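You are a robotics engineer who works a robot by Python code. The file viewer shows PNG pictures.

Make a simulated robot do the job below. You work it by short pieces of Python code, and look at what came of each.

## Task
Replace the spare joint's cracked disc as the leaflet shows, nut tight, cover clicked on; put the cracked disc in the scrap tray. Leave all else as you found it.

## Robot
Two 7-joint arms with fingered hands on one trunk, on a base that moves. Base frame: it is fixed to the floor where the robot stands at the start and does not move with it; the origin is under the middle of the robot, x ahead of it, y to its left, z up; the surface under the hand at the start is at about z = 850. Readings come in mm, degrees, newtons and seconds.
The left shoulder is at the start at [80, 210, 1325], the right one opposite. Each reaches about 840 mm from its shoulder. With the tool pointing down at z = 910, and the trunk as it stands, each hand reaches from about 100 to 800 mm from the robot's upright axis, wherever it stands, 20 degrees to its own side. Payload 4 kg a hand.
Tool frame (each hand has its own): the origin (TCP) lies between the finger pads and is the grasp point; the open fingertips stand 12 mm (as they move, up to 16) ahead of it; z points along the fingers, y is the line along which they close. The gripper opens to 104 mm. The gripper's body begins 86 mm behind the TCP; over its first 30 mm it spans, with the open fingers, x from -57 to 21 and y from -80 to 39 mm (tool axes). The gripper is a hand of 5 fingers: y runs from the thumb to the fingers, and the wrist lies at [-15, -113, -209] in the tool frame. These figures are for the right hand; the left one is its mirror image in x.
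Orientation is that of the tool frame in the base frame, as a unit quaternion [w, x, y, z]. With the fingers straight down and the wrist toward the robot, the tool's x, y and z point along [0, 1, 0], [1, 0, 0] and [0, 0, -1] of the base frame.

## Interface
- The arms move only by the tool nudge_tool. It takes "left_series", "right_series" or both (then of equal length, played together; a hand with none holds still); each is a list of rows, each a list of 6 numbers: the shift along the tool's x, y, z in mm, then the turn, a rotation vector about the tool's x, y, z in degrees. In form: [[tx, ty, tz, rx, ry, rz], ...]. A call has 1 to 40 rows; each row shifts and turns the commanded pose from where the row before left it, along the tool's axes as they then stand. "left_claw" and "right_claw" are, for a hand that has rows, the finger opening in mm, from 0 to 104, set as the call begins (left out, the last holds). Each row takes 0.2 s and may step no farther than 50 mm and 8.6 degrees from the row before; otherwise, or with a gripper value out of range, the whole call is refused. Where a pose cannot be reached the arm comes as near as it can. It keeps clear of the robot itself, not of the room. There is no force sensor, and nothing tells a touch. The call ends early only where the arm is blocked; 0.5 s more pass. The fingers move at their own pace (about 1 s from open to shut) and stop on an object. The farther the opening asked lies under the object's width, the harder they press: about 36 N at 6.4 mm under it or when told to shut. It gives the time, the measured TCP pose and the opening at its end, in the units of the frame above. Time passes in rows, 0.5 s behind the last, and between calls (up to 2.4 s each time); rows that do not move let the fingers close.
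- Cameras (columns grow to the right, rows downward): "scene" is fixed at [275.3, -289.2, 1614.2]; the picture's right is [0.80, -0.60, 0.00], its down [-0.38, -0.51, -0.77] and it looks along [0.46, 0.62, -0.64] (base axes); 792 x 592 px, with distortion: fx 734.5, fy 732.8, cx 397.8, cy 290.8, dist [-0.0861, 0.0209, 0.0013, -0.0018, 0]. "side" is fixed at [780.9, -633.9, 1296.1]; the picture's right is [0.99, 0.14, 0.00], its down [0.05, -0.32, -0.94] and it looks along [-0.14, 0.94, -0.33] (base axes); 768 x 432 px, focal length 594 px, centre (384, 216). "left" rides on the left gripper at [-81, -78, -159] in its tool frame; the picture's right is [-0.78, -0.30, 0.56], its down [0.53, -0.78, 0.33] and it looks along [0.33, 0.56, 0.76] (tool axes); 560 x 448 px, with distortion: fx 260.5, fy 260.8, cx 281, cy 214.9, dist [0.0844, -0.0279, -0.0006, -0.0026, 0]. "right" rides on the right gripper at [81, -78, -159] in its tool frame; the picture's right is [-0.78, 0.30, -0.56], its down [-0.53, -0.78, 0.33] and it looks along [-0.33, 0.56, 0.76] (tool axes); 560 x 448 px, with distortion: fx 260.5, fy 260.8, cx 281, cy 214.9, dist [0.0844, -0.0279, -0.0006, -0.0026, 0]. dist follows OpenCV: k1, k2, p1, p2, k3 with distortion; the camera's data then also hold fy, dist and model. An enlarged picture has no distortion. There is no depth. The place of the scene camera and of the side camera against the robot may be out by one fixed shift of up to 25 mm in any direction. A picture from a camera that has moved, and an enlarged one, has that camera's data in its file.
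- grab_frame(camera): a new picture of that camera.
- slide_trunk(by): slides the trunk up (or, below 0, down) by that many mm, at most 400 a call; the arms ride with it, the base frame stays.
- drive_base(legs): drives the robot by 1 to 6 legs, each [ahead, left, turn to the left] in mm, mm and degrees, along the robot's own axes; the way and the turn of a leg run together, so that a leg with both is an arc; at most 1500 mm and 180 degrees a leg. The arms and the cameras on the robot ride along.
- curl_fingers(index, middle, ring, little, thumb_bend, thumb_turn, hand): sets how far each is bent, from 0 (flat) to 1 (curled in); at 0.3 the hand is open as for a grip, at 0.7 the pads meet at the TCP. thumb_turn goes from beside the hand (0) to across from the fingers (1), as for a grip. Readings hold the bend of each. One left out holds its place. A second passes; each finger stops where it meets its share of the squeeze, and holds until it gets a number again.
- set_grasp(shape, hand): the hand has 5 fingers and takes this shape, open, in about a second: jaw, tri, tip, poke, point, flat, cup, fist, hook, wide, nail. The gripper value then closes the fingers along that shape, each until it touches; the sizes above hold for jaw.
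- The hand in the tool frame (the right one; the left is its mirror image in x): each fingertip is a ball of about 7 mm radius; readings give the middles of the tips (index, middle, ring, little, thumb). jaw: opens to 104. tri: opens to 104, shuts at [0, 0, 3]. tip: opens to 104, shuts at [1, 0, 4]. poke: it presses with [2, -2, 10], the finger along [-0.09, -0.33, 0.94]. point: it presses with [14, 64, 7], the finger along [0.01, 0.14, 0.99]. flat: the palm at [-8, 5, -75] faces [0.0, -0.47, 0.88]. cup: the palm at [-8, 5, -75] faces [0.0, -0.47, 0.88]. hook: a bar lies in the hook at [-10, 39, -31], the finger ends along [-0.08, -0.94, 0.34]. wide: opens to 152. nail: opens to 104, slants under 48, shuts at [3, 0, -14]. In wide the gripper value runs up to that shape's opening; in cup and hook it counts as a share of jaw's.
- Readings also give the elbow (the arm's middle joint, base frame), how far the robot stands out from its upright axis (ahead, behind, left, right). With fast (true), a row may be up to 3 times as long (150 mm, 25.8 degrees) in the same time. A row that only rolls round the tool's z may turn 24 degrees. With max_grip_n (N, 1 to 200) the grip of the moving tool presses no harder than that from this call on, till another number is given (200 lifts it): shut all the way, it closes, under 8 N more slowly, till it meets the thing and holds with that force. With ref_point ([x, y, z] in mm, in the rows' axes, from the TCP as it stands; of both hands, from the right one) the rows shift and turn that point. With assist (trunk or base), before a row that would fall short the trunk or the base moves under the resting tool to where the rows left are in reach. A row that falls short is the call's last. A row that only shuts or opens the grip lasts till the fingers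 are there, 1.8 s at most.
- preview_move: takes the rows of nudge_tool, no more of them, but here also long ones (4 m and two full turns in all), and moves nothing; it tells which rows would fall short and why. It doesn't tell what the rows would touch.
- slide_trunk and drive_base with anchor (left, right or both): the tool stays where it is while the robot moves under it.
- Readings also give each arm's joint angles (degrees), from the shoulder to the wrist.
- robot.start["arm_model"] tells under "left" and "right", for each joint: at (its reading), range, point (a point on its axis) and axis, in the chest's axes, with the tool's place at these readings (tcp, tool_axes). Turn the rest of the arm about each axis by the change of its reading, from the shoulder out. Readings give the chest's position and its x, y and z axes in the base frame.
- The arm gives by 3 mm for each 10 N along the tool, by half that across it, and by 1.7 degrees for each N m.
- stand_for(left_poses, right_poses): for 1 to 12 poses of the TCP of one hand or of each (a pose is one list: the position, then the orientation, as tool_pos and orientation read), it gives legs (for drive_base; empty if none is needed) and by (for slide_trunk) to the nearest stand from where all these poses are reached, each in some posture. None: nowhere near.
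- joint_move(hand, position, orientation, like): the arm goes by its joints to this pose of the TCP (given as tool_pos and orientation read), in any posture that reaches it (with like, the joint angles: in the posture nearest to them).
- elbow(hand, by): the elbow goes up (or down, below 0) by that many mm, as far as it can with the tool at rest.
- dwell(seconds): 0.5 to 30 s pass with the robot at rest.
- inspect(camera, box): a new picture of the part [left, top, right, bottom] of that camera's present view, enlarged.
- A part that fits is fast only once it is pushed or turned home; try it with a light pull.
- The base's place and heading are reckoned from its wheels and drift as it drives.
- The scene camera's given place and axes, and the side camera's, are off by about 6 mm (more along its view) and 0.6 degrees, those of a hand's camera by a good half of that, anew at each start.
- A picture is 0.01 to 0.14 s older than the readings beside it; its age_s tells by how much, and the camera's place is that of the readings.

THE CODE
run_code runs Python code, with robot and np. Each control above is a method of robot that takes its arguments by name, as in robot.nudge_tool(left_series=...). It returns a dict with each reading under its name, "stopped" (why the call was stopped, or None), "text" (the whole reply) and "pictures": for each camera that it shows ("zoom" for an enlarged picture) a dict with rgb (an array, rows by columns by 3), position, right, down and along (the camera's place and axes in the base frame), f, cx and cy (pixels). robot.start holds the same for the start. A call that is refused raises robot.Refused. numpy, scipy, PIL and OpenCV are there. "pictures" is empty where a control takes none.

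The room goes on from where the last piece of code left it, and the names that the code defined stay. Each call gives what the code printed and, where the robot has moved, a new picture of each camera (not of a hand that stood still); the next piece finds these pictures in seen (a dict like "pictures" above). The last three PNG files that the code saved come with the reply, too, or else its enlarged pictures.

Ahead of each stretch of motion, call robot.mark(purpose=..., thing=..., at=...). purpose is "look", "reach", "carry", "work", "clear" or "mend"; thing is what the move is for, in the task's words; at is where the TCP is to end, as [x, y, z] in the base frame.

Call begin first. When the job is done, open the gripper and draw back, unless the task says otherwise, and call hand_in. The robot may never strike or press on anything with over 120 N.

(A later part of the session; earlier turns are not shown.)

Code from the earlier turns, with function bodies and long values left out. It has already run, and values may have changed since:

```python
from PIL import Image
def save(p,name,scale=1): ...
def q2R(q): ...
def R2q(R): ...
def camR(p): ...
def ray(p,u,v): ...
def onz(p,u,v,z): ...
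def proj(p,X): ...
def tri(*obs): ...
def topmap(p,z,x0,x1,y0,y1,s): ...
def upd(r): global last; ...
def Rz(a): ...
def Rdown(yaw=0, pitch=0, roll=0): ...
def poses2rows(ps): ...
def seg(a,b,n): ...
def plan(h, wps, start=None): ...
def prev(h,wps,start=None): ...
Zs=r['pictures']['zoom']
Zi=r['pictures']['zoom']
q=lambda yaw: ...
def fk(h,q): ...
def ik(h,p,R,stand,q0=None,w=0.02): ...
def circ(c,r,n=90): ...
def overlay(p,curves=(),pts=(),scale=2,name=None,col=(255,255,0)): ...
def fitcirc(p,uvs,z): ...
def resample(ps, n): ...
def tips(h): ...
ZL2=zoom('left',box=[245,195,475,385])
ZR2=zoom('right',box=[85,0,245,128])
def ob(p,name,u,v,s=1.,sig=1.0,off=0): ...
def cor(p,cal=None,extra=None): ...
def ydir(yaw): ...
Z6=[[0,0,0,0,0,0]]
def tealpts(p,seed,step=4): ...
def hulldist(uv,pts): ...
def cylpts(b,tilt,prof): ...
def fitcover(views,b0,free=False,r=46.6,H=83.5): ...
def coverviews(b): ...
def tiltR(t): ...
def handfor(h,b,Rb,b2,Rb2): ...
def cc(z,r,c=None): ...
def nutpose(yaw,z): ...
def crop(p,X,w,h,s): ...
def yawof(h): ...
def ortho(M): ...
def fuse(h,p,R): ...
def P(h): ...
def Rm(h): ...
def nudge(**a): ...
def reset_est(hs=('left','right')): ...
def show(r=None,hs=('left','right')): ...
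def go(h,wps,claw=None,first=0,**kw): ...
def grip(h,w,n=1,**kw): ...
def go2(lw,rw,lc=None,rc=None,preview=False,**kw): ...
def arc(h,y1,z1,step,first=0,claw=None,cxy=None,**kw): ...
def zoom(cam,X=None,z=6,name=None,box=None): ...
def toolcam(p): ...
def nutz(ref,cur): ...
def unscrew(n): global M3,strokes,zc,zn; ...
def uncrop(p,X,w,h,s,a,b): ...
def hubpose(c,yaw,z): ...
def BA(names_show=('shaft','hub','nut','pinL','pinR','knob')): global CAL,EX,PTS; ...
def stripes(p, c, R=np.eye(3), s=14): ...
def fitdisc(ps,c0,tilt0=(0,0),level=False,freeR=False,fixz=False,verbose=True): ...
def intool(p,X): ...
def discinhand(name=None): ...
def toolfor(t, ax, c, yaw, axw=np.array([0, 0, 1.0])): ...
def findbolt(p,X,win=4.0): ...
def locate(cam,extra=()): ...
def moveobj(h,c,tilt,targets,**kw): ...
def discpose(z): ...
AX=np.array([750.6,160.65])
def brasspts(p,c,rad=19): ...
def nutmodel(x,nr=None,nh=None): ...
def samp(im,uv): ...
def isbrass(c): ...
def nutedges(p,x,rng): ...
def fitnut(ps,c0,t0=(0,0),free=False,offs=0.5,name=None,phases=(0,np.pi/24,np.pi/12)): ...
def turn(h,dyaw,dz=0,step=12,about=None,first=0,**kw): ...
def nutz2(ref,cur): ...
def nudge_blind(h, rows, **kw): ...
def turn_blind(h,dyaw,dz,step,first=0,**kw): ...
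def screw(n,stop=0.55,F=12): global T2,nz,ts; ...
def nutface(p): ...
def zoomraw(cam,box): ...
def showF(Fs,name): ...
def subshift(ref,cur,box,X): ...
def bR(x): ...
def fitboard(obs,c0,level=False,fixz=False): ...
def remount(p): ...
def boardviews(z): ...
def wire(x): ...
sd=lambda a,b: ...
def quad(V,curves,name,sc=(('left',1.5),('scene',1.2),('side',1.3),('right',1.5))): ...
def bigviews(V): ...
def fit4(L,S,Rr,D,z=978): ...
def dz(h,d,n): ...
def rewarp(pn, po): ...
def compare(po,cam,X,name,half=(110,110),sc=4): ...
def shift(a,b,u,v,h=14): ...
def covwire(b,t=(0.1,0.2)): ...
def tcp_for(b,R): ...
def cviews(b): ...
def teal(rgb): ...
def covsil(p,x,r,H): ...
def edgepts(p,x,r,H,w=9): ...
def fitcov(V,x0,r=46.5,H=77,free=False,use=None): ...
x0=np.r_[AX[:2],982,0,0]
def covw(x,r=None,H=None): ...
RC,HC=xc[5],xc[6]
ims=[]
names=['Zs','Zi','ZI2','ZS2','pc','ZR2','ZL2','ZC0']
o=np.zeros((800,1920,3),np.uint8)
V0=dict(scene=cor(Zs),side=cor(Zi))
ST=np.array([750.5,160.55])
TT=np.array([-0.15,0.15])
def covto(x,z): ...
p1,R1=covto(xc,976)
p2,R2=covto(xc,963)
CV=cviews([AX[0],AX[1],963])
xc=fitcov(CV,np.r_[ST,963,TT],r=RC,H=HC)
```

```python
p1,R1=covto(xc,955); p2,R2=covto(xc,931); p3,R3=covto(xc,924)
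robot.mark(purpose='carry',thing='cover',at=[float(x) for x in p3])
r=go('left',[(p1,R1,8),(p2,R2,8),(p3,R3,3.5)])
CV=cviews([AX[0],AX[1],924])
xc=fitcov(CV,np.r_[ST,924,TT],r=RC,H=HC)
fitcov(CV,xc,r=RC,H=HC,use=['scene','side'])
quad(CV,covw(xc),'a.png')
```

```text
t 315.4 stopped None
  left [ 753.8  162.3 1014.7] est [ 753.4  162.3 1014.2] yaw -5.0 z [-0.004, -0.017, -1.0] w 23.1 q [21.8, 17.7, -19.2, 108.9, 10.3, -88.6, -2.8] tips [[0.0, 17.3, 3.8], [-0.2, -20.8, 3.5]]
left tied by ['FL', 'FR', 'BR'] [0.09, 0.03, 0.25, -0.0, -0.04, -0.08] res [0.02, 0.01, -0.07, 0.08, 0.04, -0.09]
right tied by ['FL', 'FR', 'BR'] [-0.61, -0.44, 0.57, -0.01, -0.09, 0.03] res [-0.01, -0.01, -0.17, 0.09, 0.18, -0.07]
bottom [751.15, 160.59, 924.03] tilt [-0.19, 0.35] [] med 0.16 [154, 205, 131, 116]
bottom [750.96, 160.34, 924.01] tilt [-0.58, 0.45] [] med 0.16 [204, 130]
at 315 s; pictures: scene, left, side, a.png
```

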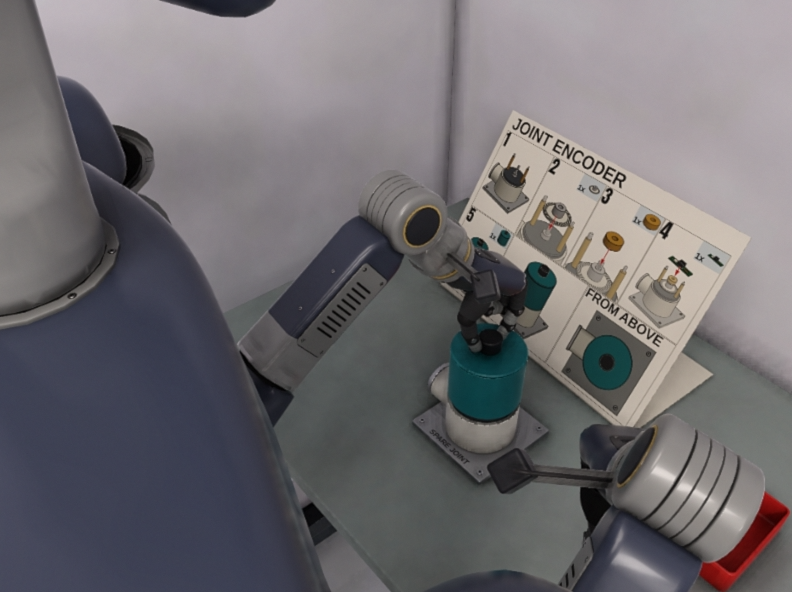

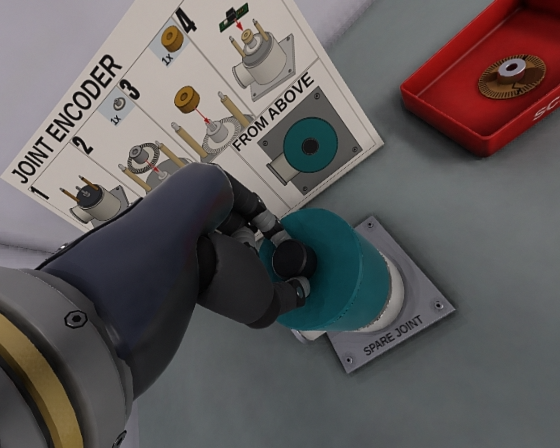

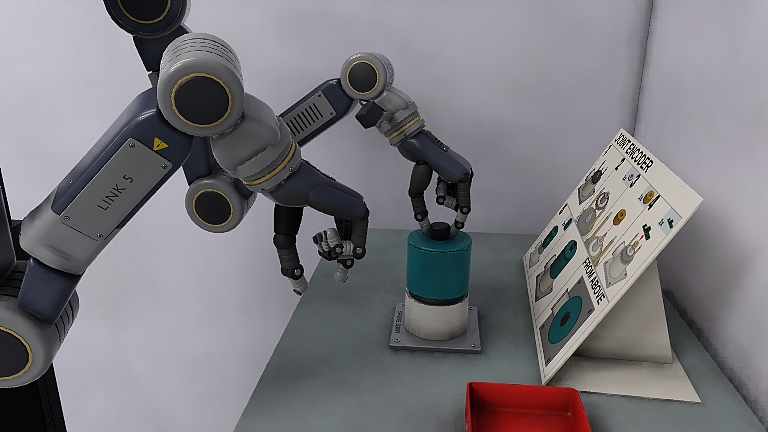

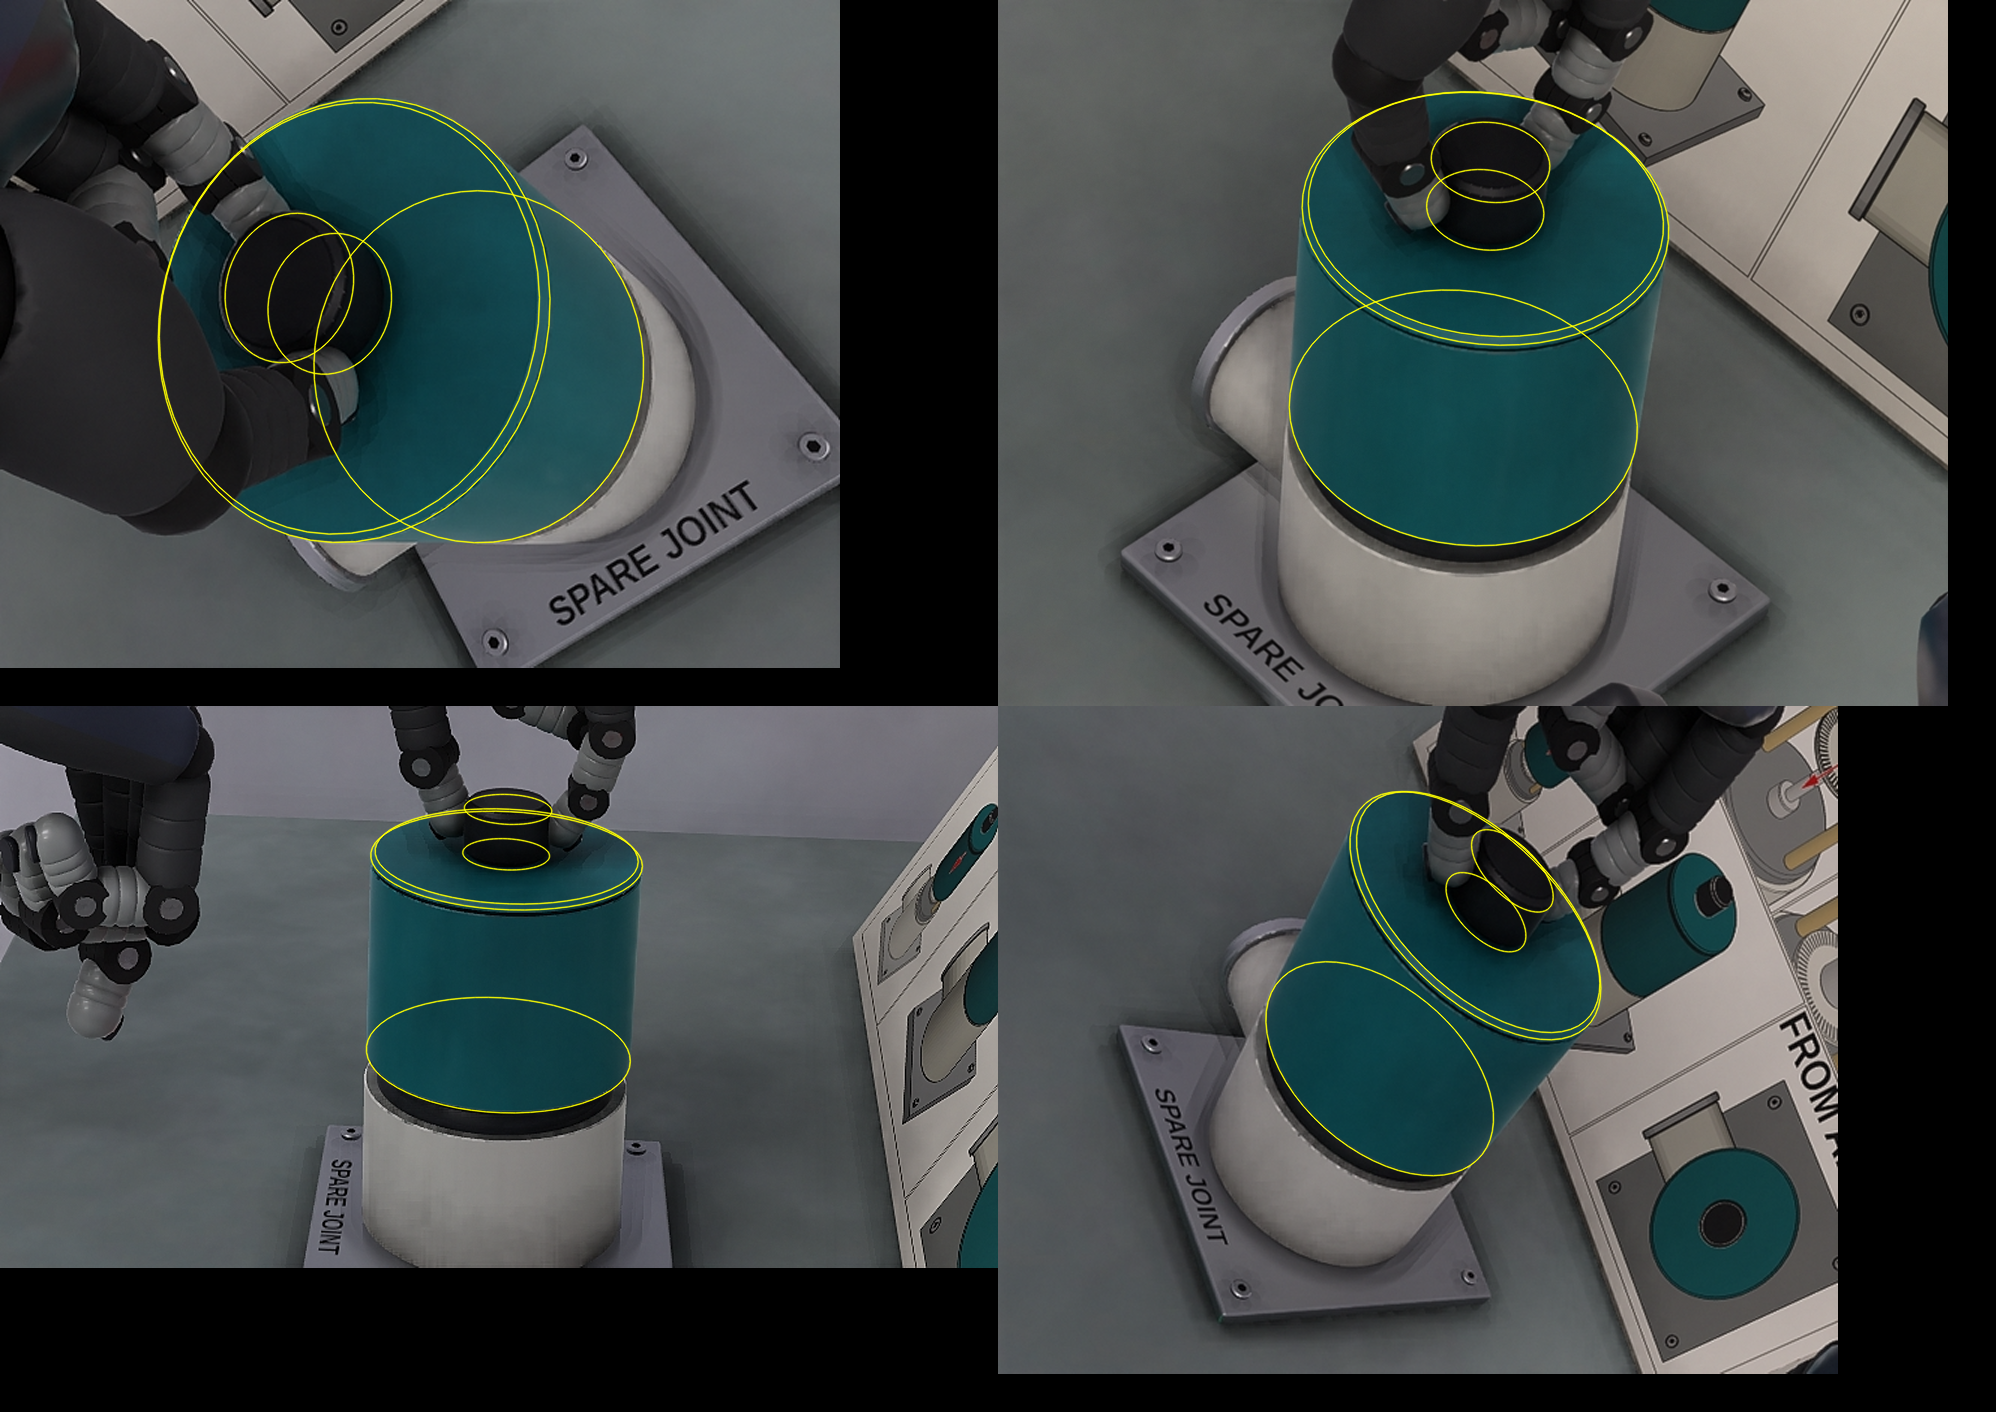

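```python
xc=np.r_[751.05,160.5,924.0,-0.25,0.38]
p1,R1=covto(xc,922.5); p2,R2=covto(xc,913.3)
robot.mark(purpose='work',thing='cover',at=[float(x) for x in p2])
r=nudge_blind('left',poses2rows(plan('left',[(p1,R1,2),(p2,R2,2.4)])))
def covnow(z,name='a.png'):
    b=np.r_[AX[:2],z]
    V=dict(scene=cor(zoom('scene',b+[0,0,35],5)),side=cor(zoom('side',b+[0,0,35],3.6)),right=cor(zoom('right',b+[0,0,35],3),extra=locate('right')))
    x=fitcov(V,np.r_[ST,z,TT],r=RC,H=HC); fitcov(V,x,r=RC,H=HC,use=['scene','side'])
    compare(Zi,'side',np.array([751,150,955.]),name,half=(100,160),sc=3); return x
xc=covnow(916)
```

```text
t 316.6 stopped None
  left [ 751.8  162.  1004.3] est [ 752.4  162.4 1003.2] yaw -5.0 z [0.0, -0.015, -1.0] w 23.1 q [21.9, 16.1, -19.3, 108.5, 9.9, -86.6, -3.4] tips [[0.0, 17.3, 3.8], [-0.2, -20.8, 3.5]]
right tied by ['FL', 'FR', 'BR'] [-0.75, -0.52, 0.82, -0.0, -0.08, 0.01] res [-0.05, -0.02, -0.17, 0.04, 0.23, -0.01]
bottom [750.14, 160.26, 914.69] tilt [-0.07, 0.28] [] med 0.15 [253, 147, 135]
bottom [750.12, 160.25, 914.64] tilt [-0.2, 0.27] [] med 0.16 [254, 147]
at 317 s; pictures: scene, left, side, a.png
```

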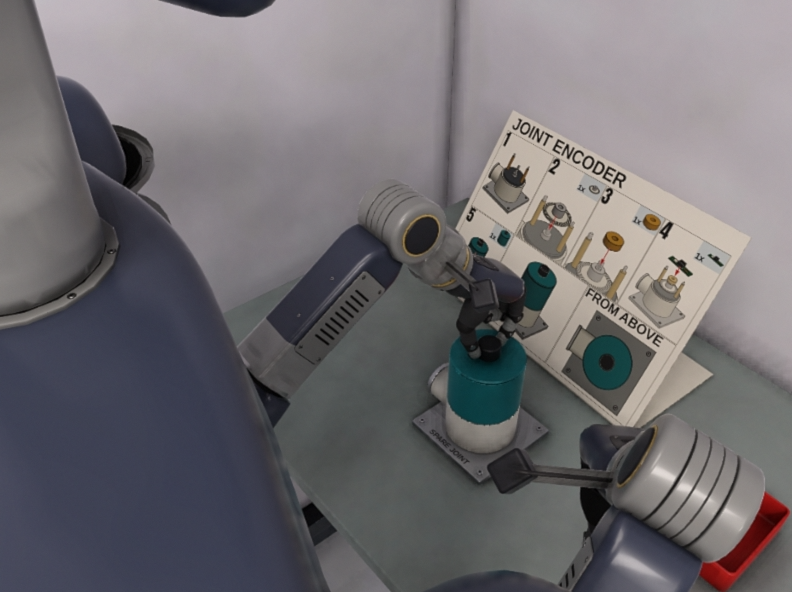

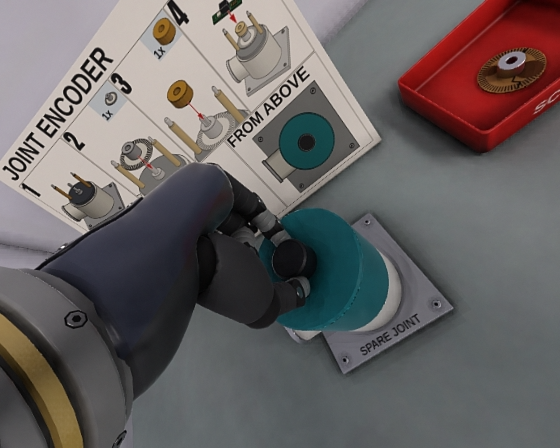

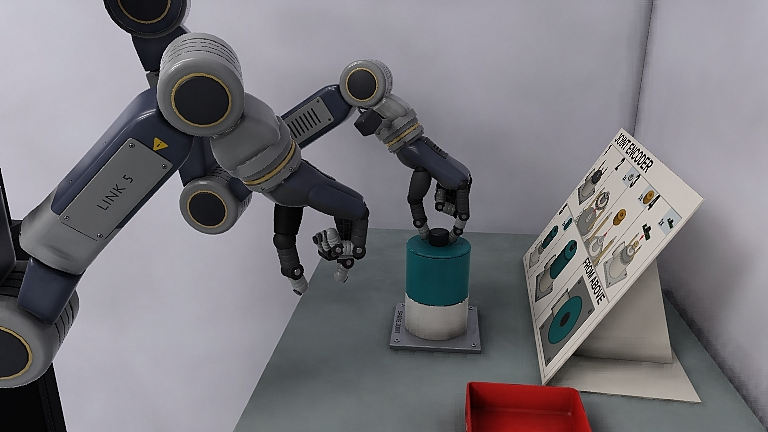

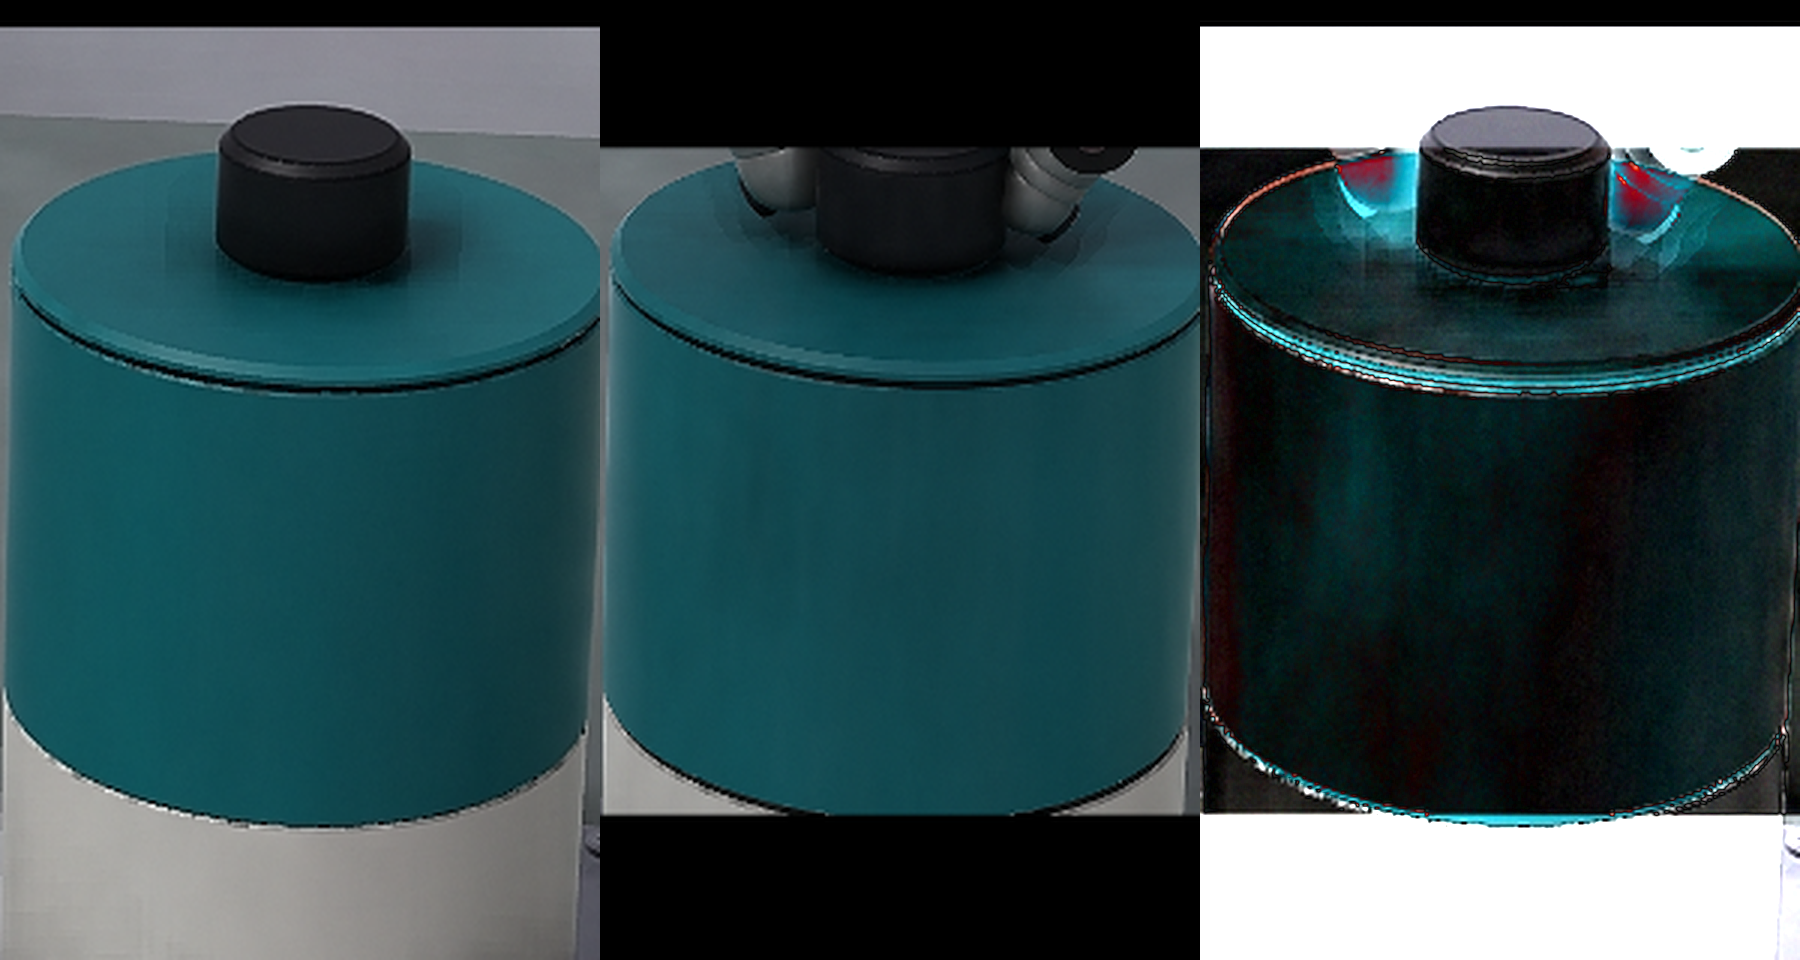

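```python
robot.mark(purpose='work',thing='cover',at=[752.4,162.4,998.2])
r=nudge_blind('left',dz('left',-5,3)+Z6)
def compare(po,cam,X,name,half=(110,110),sc=4,z=6):
    pn=zoom(cam,X,z); w=rewarp(pn,po); u,v=map(int,proj(cor(dict(po,cam=cam)),X))
    cr=lambda im:np.array(Image.fromarray(im).crop((u-half[0],v-half[1],u+half[0],v+half[1])).resize((2*half[0]*sc,2*half[1]*sc),Image.LANCZOS))
    a,b=cr(po['rgb']),cr(w); d=np.clip(np.abs(a.astype(int)-b)*3,0,255).astype(np.uint8)
    Image.fromarray(np.hstack([a,b,d])).save(name)
def covnow(z,name='a.png'):
    b=np.r_[AX[:2],z]
    V=dict(scene=cor(zoom('scene',b+[0,0,35],5)),side=cor(zoom('side',b+[0,0,35],3.6)),right=cor(zoom('right',b+[0,0,35],3),extra=locate('right')))
    x=fitcov(V,np.r_[ST,z,TT],r=RC,H=HC); fitcov(V,x,r=RC,H=HC,use=['scene','side'])
    compare(Zi,'side',np.array([751,150,955.]),name,half=(110,160),sc=3,z=3.1); return x
xc=covnow(914)
```

```text
t 317.5 stopped None
  left [ 752.1  160.8 1002.6] est [752.4 162.4 998.2] yaw -5.0 z [0.0, -0.015, -1.0] w 23.1 q [21.8, 15.8, -19.3, 108.2, 9.6, -85.8, -3.4] tips [[0.0, 17.3, 3.8], [-0.2, -20.8, 3.5]]
right tied by ['FL', 'FR', 'BR'] [-0.88, -0.45, 0.82, -0.0, -0.05, 0.02] res [-0.07, -0.01, -0.17, 0.01, 0.23, 0.01]
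bottom [750.46, 160.35, 913.83] tilt [-0.17, 0.27] [] med 0.16 [255, 147, 134]
bottom [750.47, 160.32, 913.79] tilt [-0.29, 0.18] [] med 0.10 [255, 146]
at 318 s; pictures: scene, side, a.png
```

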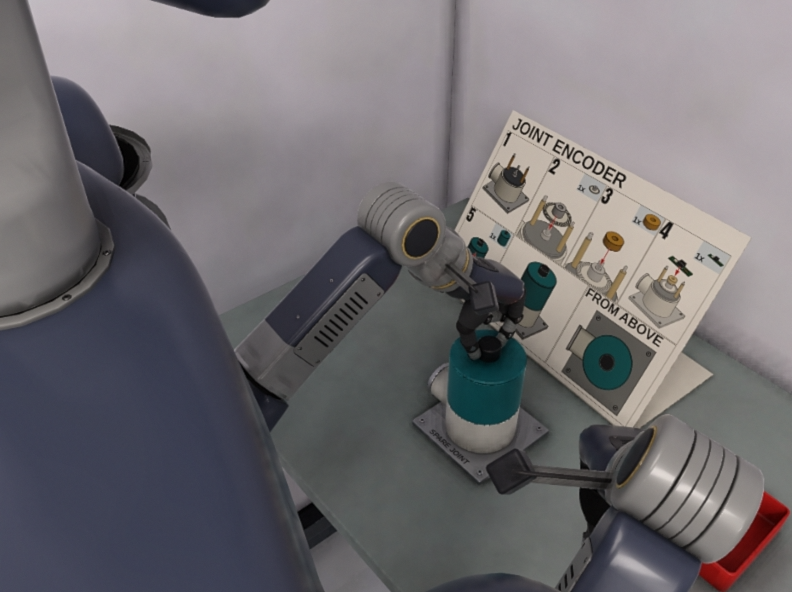

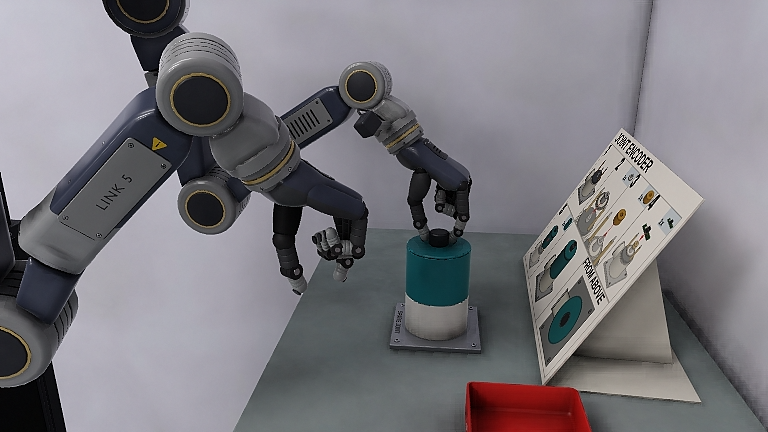

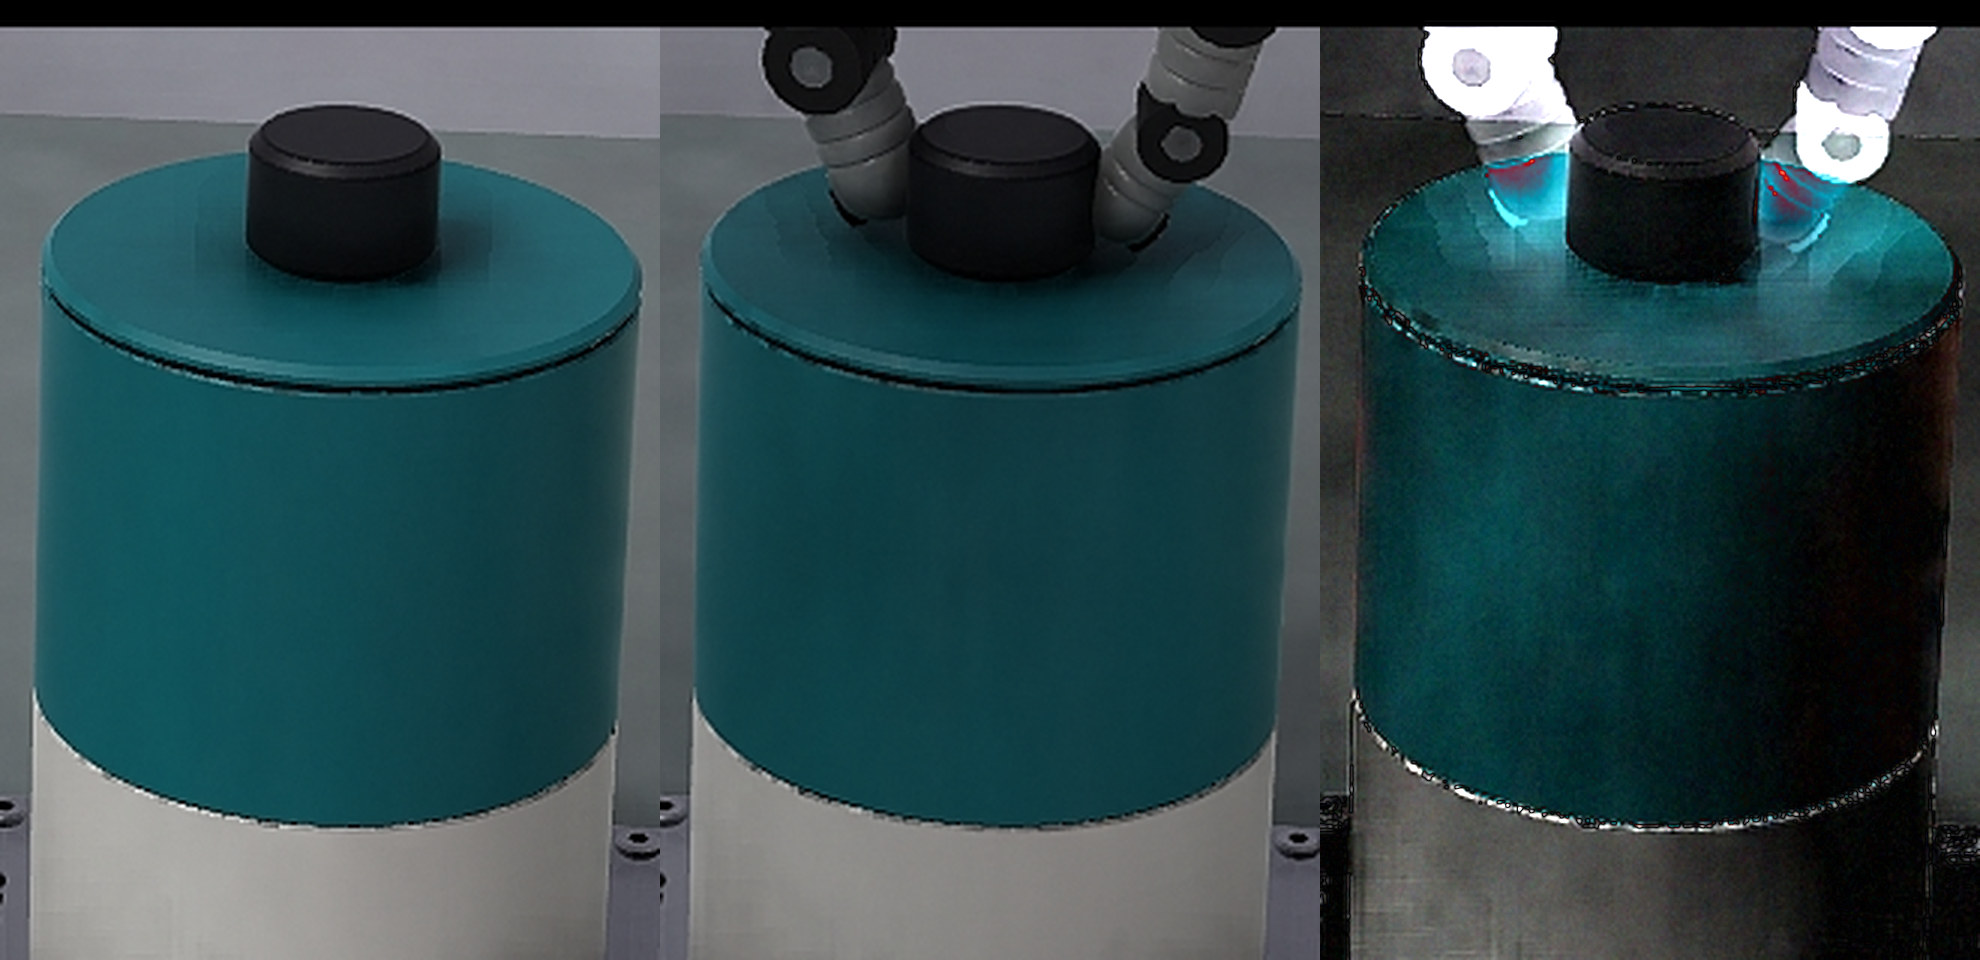

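```python
robot.mark(purpose='work',thing='cover',at=[752.4,162.4,1005.6])
r=nudge_blind('left',dz('left',5.4,2)+dz('left',2.0,2)+Z6)
xc=covnow(914)
```

```text
t 318.7 stopped None
  left [ 752.2  162.9 1004.1] est [ 752.4  162.3 1005.6] yaw -5.0 z [0.0, -0.015, -1.0] w 23.0 q [21.8, 16.1, -19.2, 108.5, 10.0, -86.8, -3.5] tips [[0.0, 17.3, 3.8], [-0.1, -21.1, 2.6]]
right tied by ['FL', 'FR', 'BR'] [-0.26, -0.26, 0.61, -0.0, -0.09, -0.01] res [-0.05, 0.01, -0.09, -0.01, 0.15, 0.01]
bottom [750.46, 160.39, 913.8] tilt [-0.18, 0.25] [] med 0.15 [254, 147, 136]
bottom [750.49, 160.34, 913.79] tilt [-0.28, 0.16] [] med 0.15 [255, 146]
at 319 s; pictures: scene, side, a.png
```

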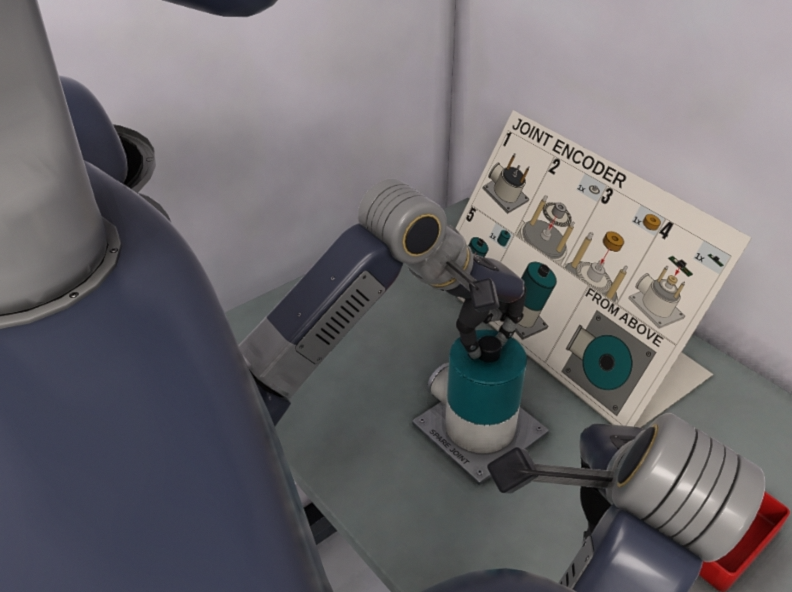

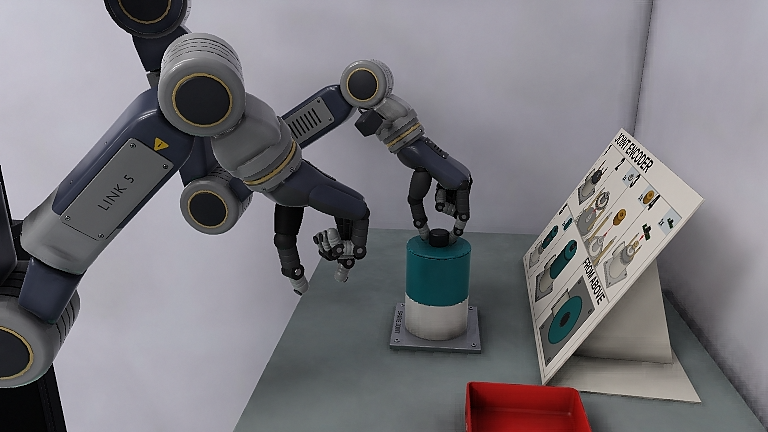

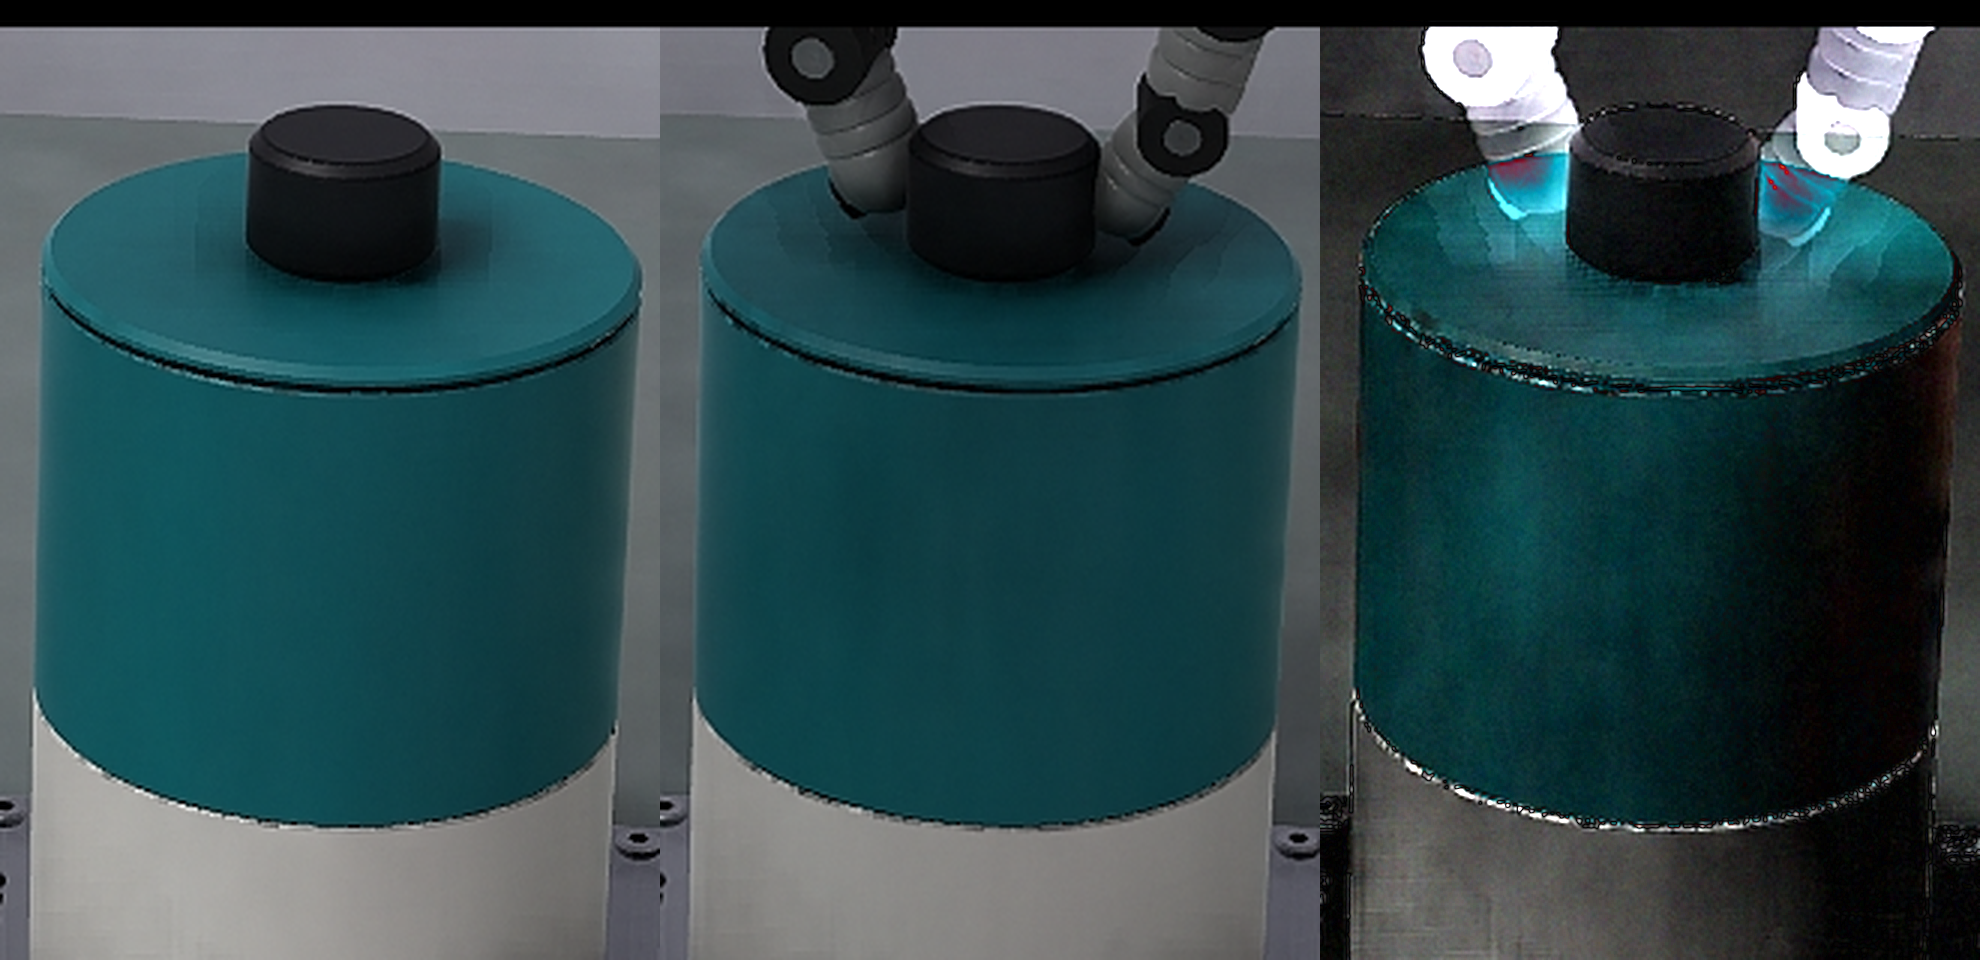

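```python
p0=P('left')
W=[(p0+[0,0,10],None,10),(p0+[-2,2,35],None,25),([715,195,1075],Rdown(0,0,0),40),([650,250,1095],Rdown(8,0,0),40)]
prev('left',W)
robot.mark(purpose='clear',thing='cover',at=[650,250,1095])
r=go('left',W,claw=70,first=2)
xc=covnow(914)
t=zoom('left',np.array([862,-106,855.]),3,name='b.png')
```

```text
8 every row is in reach
left fingertips at the last pose, as now bent (base frame): [[666.0, 252.0, 1090.0], [647.0, 257.0, 1152.0], [642.0, 274.0, 1159.0], [640.0, 285.0, 1165.0], [629.0, 247.0, 1092.0]]
t 322.3 stopped None
  left [ 649.9  248.4 1094.8] est [ 649.9  248.7 1094.8] yaw 7.9 z [0.001, -0.004, -1.0] w 70.6 q [32.7, 19.0, -9.3, 131.5, 13.1, -113.3, -5.5] tips [[-0.1, 41.5, 3.7], [0.2, -43.3, 3.7]]
right tied by ['FL', 'FR', 'BR'] [-0.5, -0.48, 0.81, 0.01, -0.1, -0.02] res [-0.05, -0.02, -0.13, 0.03, 0.2, 0.01]
bottom [750.47, 160.34, 913.79] tilt [-0.26, 0.27] [] med 0.15 [285, 159, 149]
bottom [750.49, 160.32, 913.77] tilt [-0.33, 0.17] [] med 0.10 [285, 159]
at 322 s; pictures: scene, left, side, a.png, b.png
```

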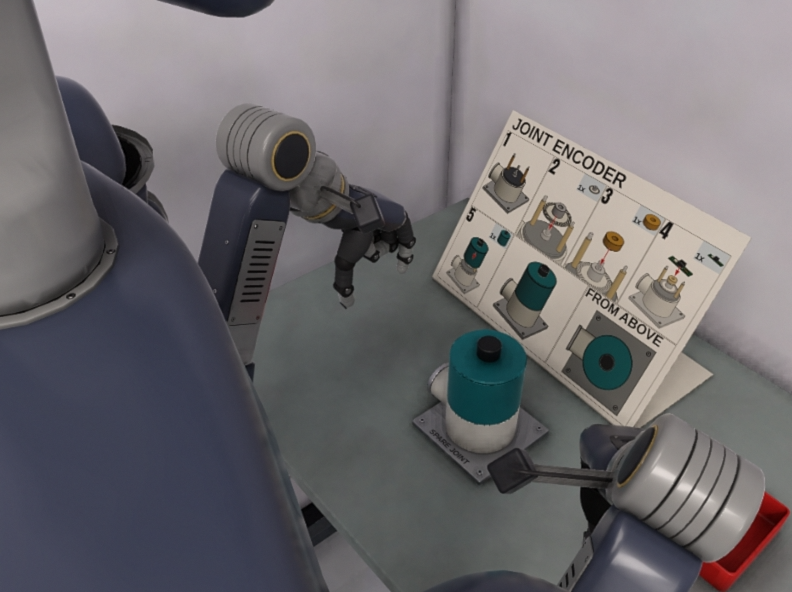

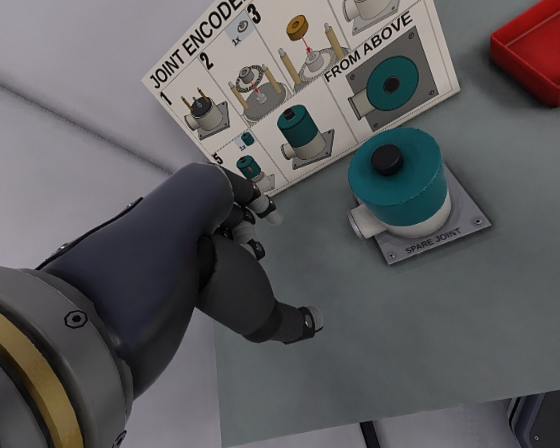

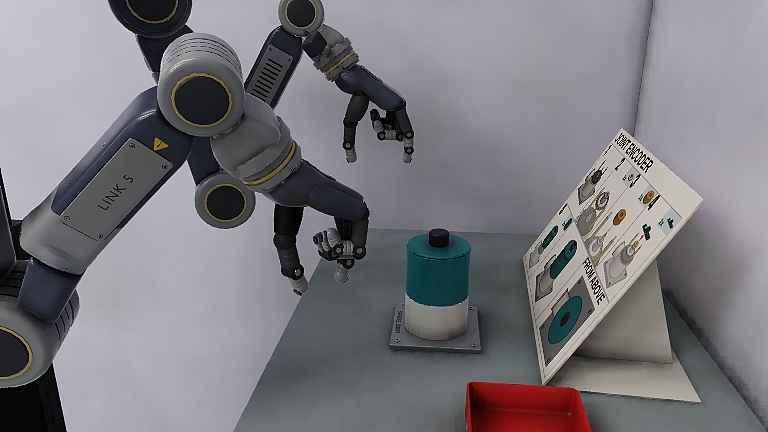

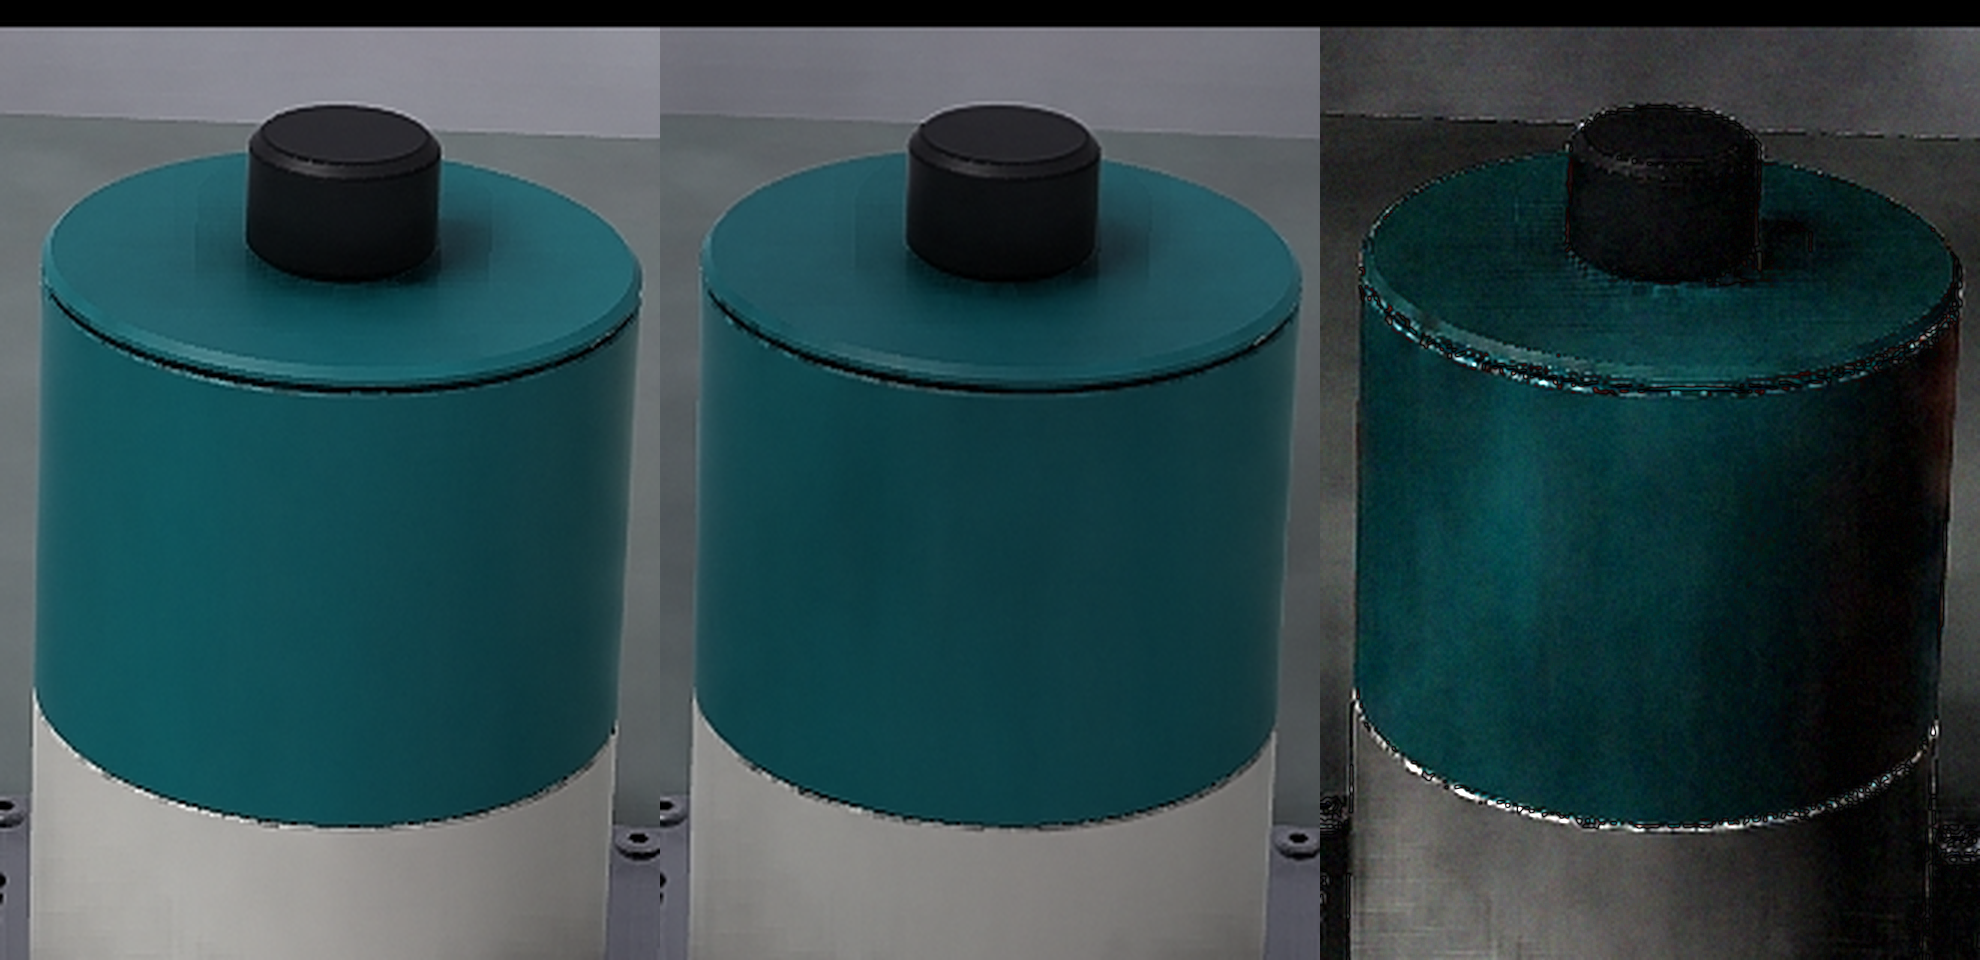

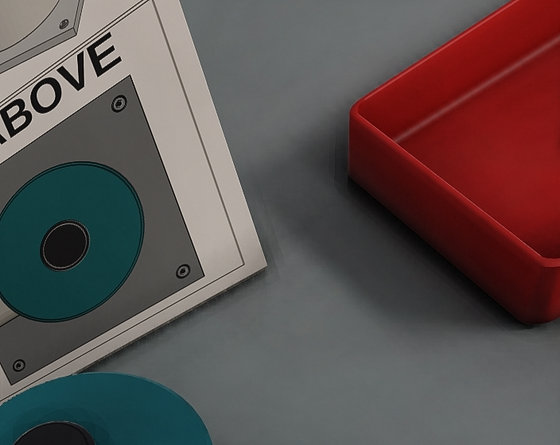

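```python
o=[]
for c in('scene','side'):
    a=robot.start['pictures'][c]['rgb']; b=robot.grab_frame(camera=c)['pictures'][c]['rgb']
    row=np.hstack([a,b]); o.append(np.pad(row,((0,0),(0,1584-row.shape[1]),(0,0))))
Image.fromarray(np.vstack(o)).save('a.png')
zoom('right',np.array([862,-106,855.]),2.5,name='b.png');
```

```text
at 322 s; pictures: a.png, b.png
```

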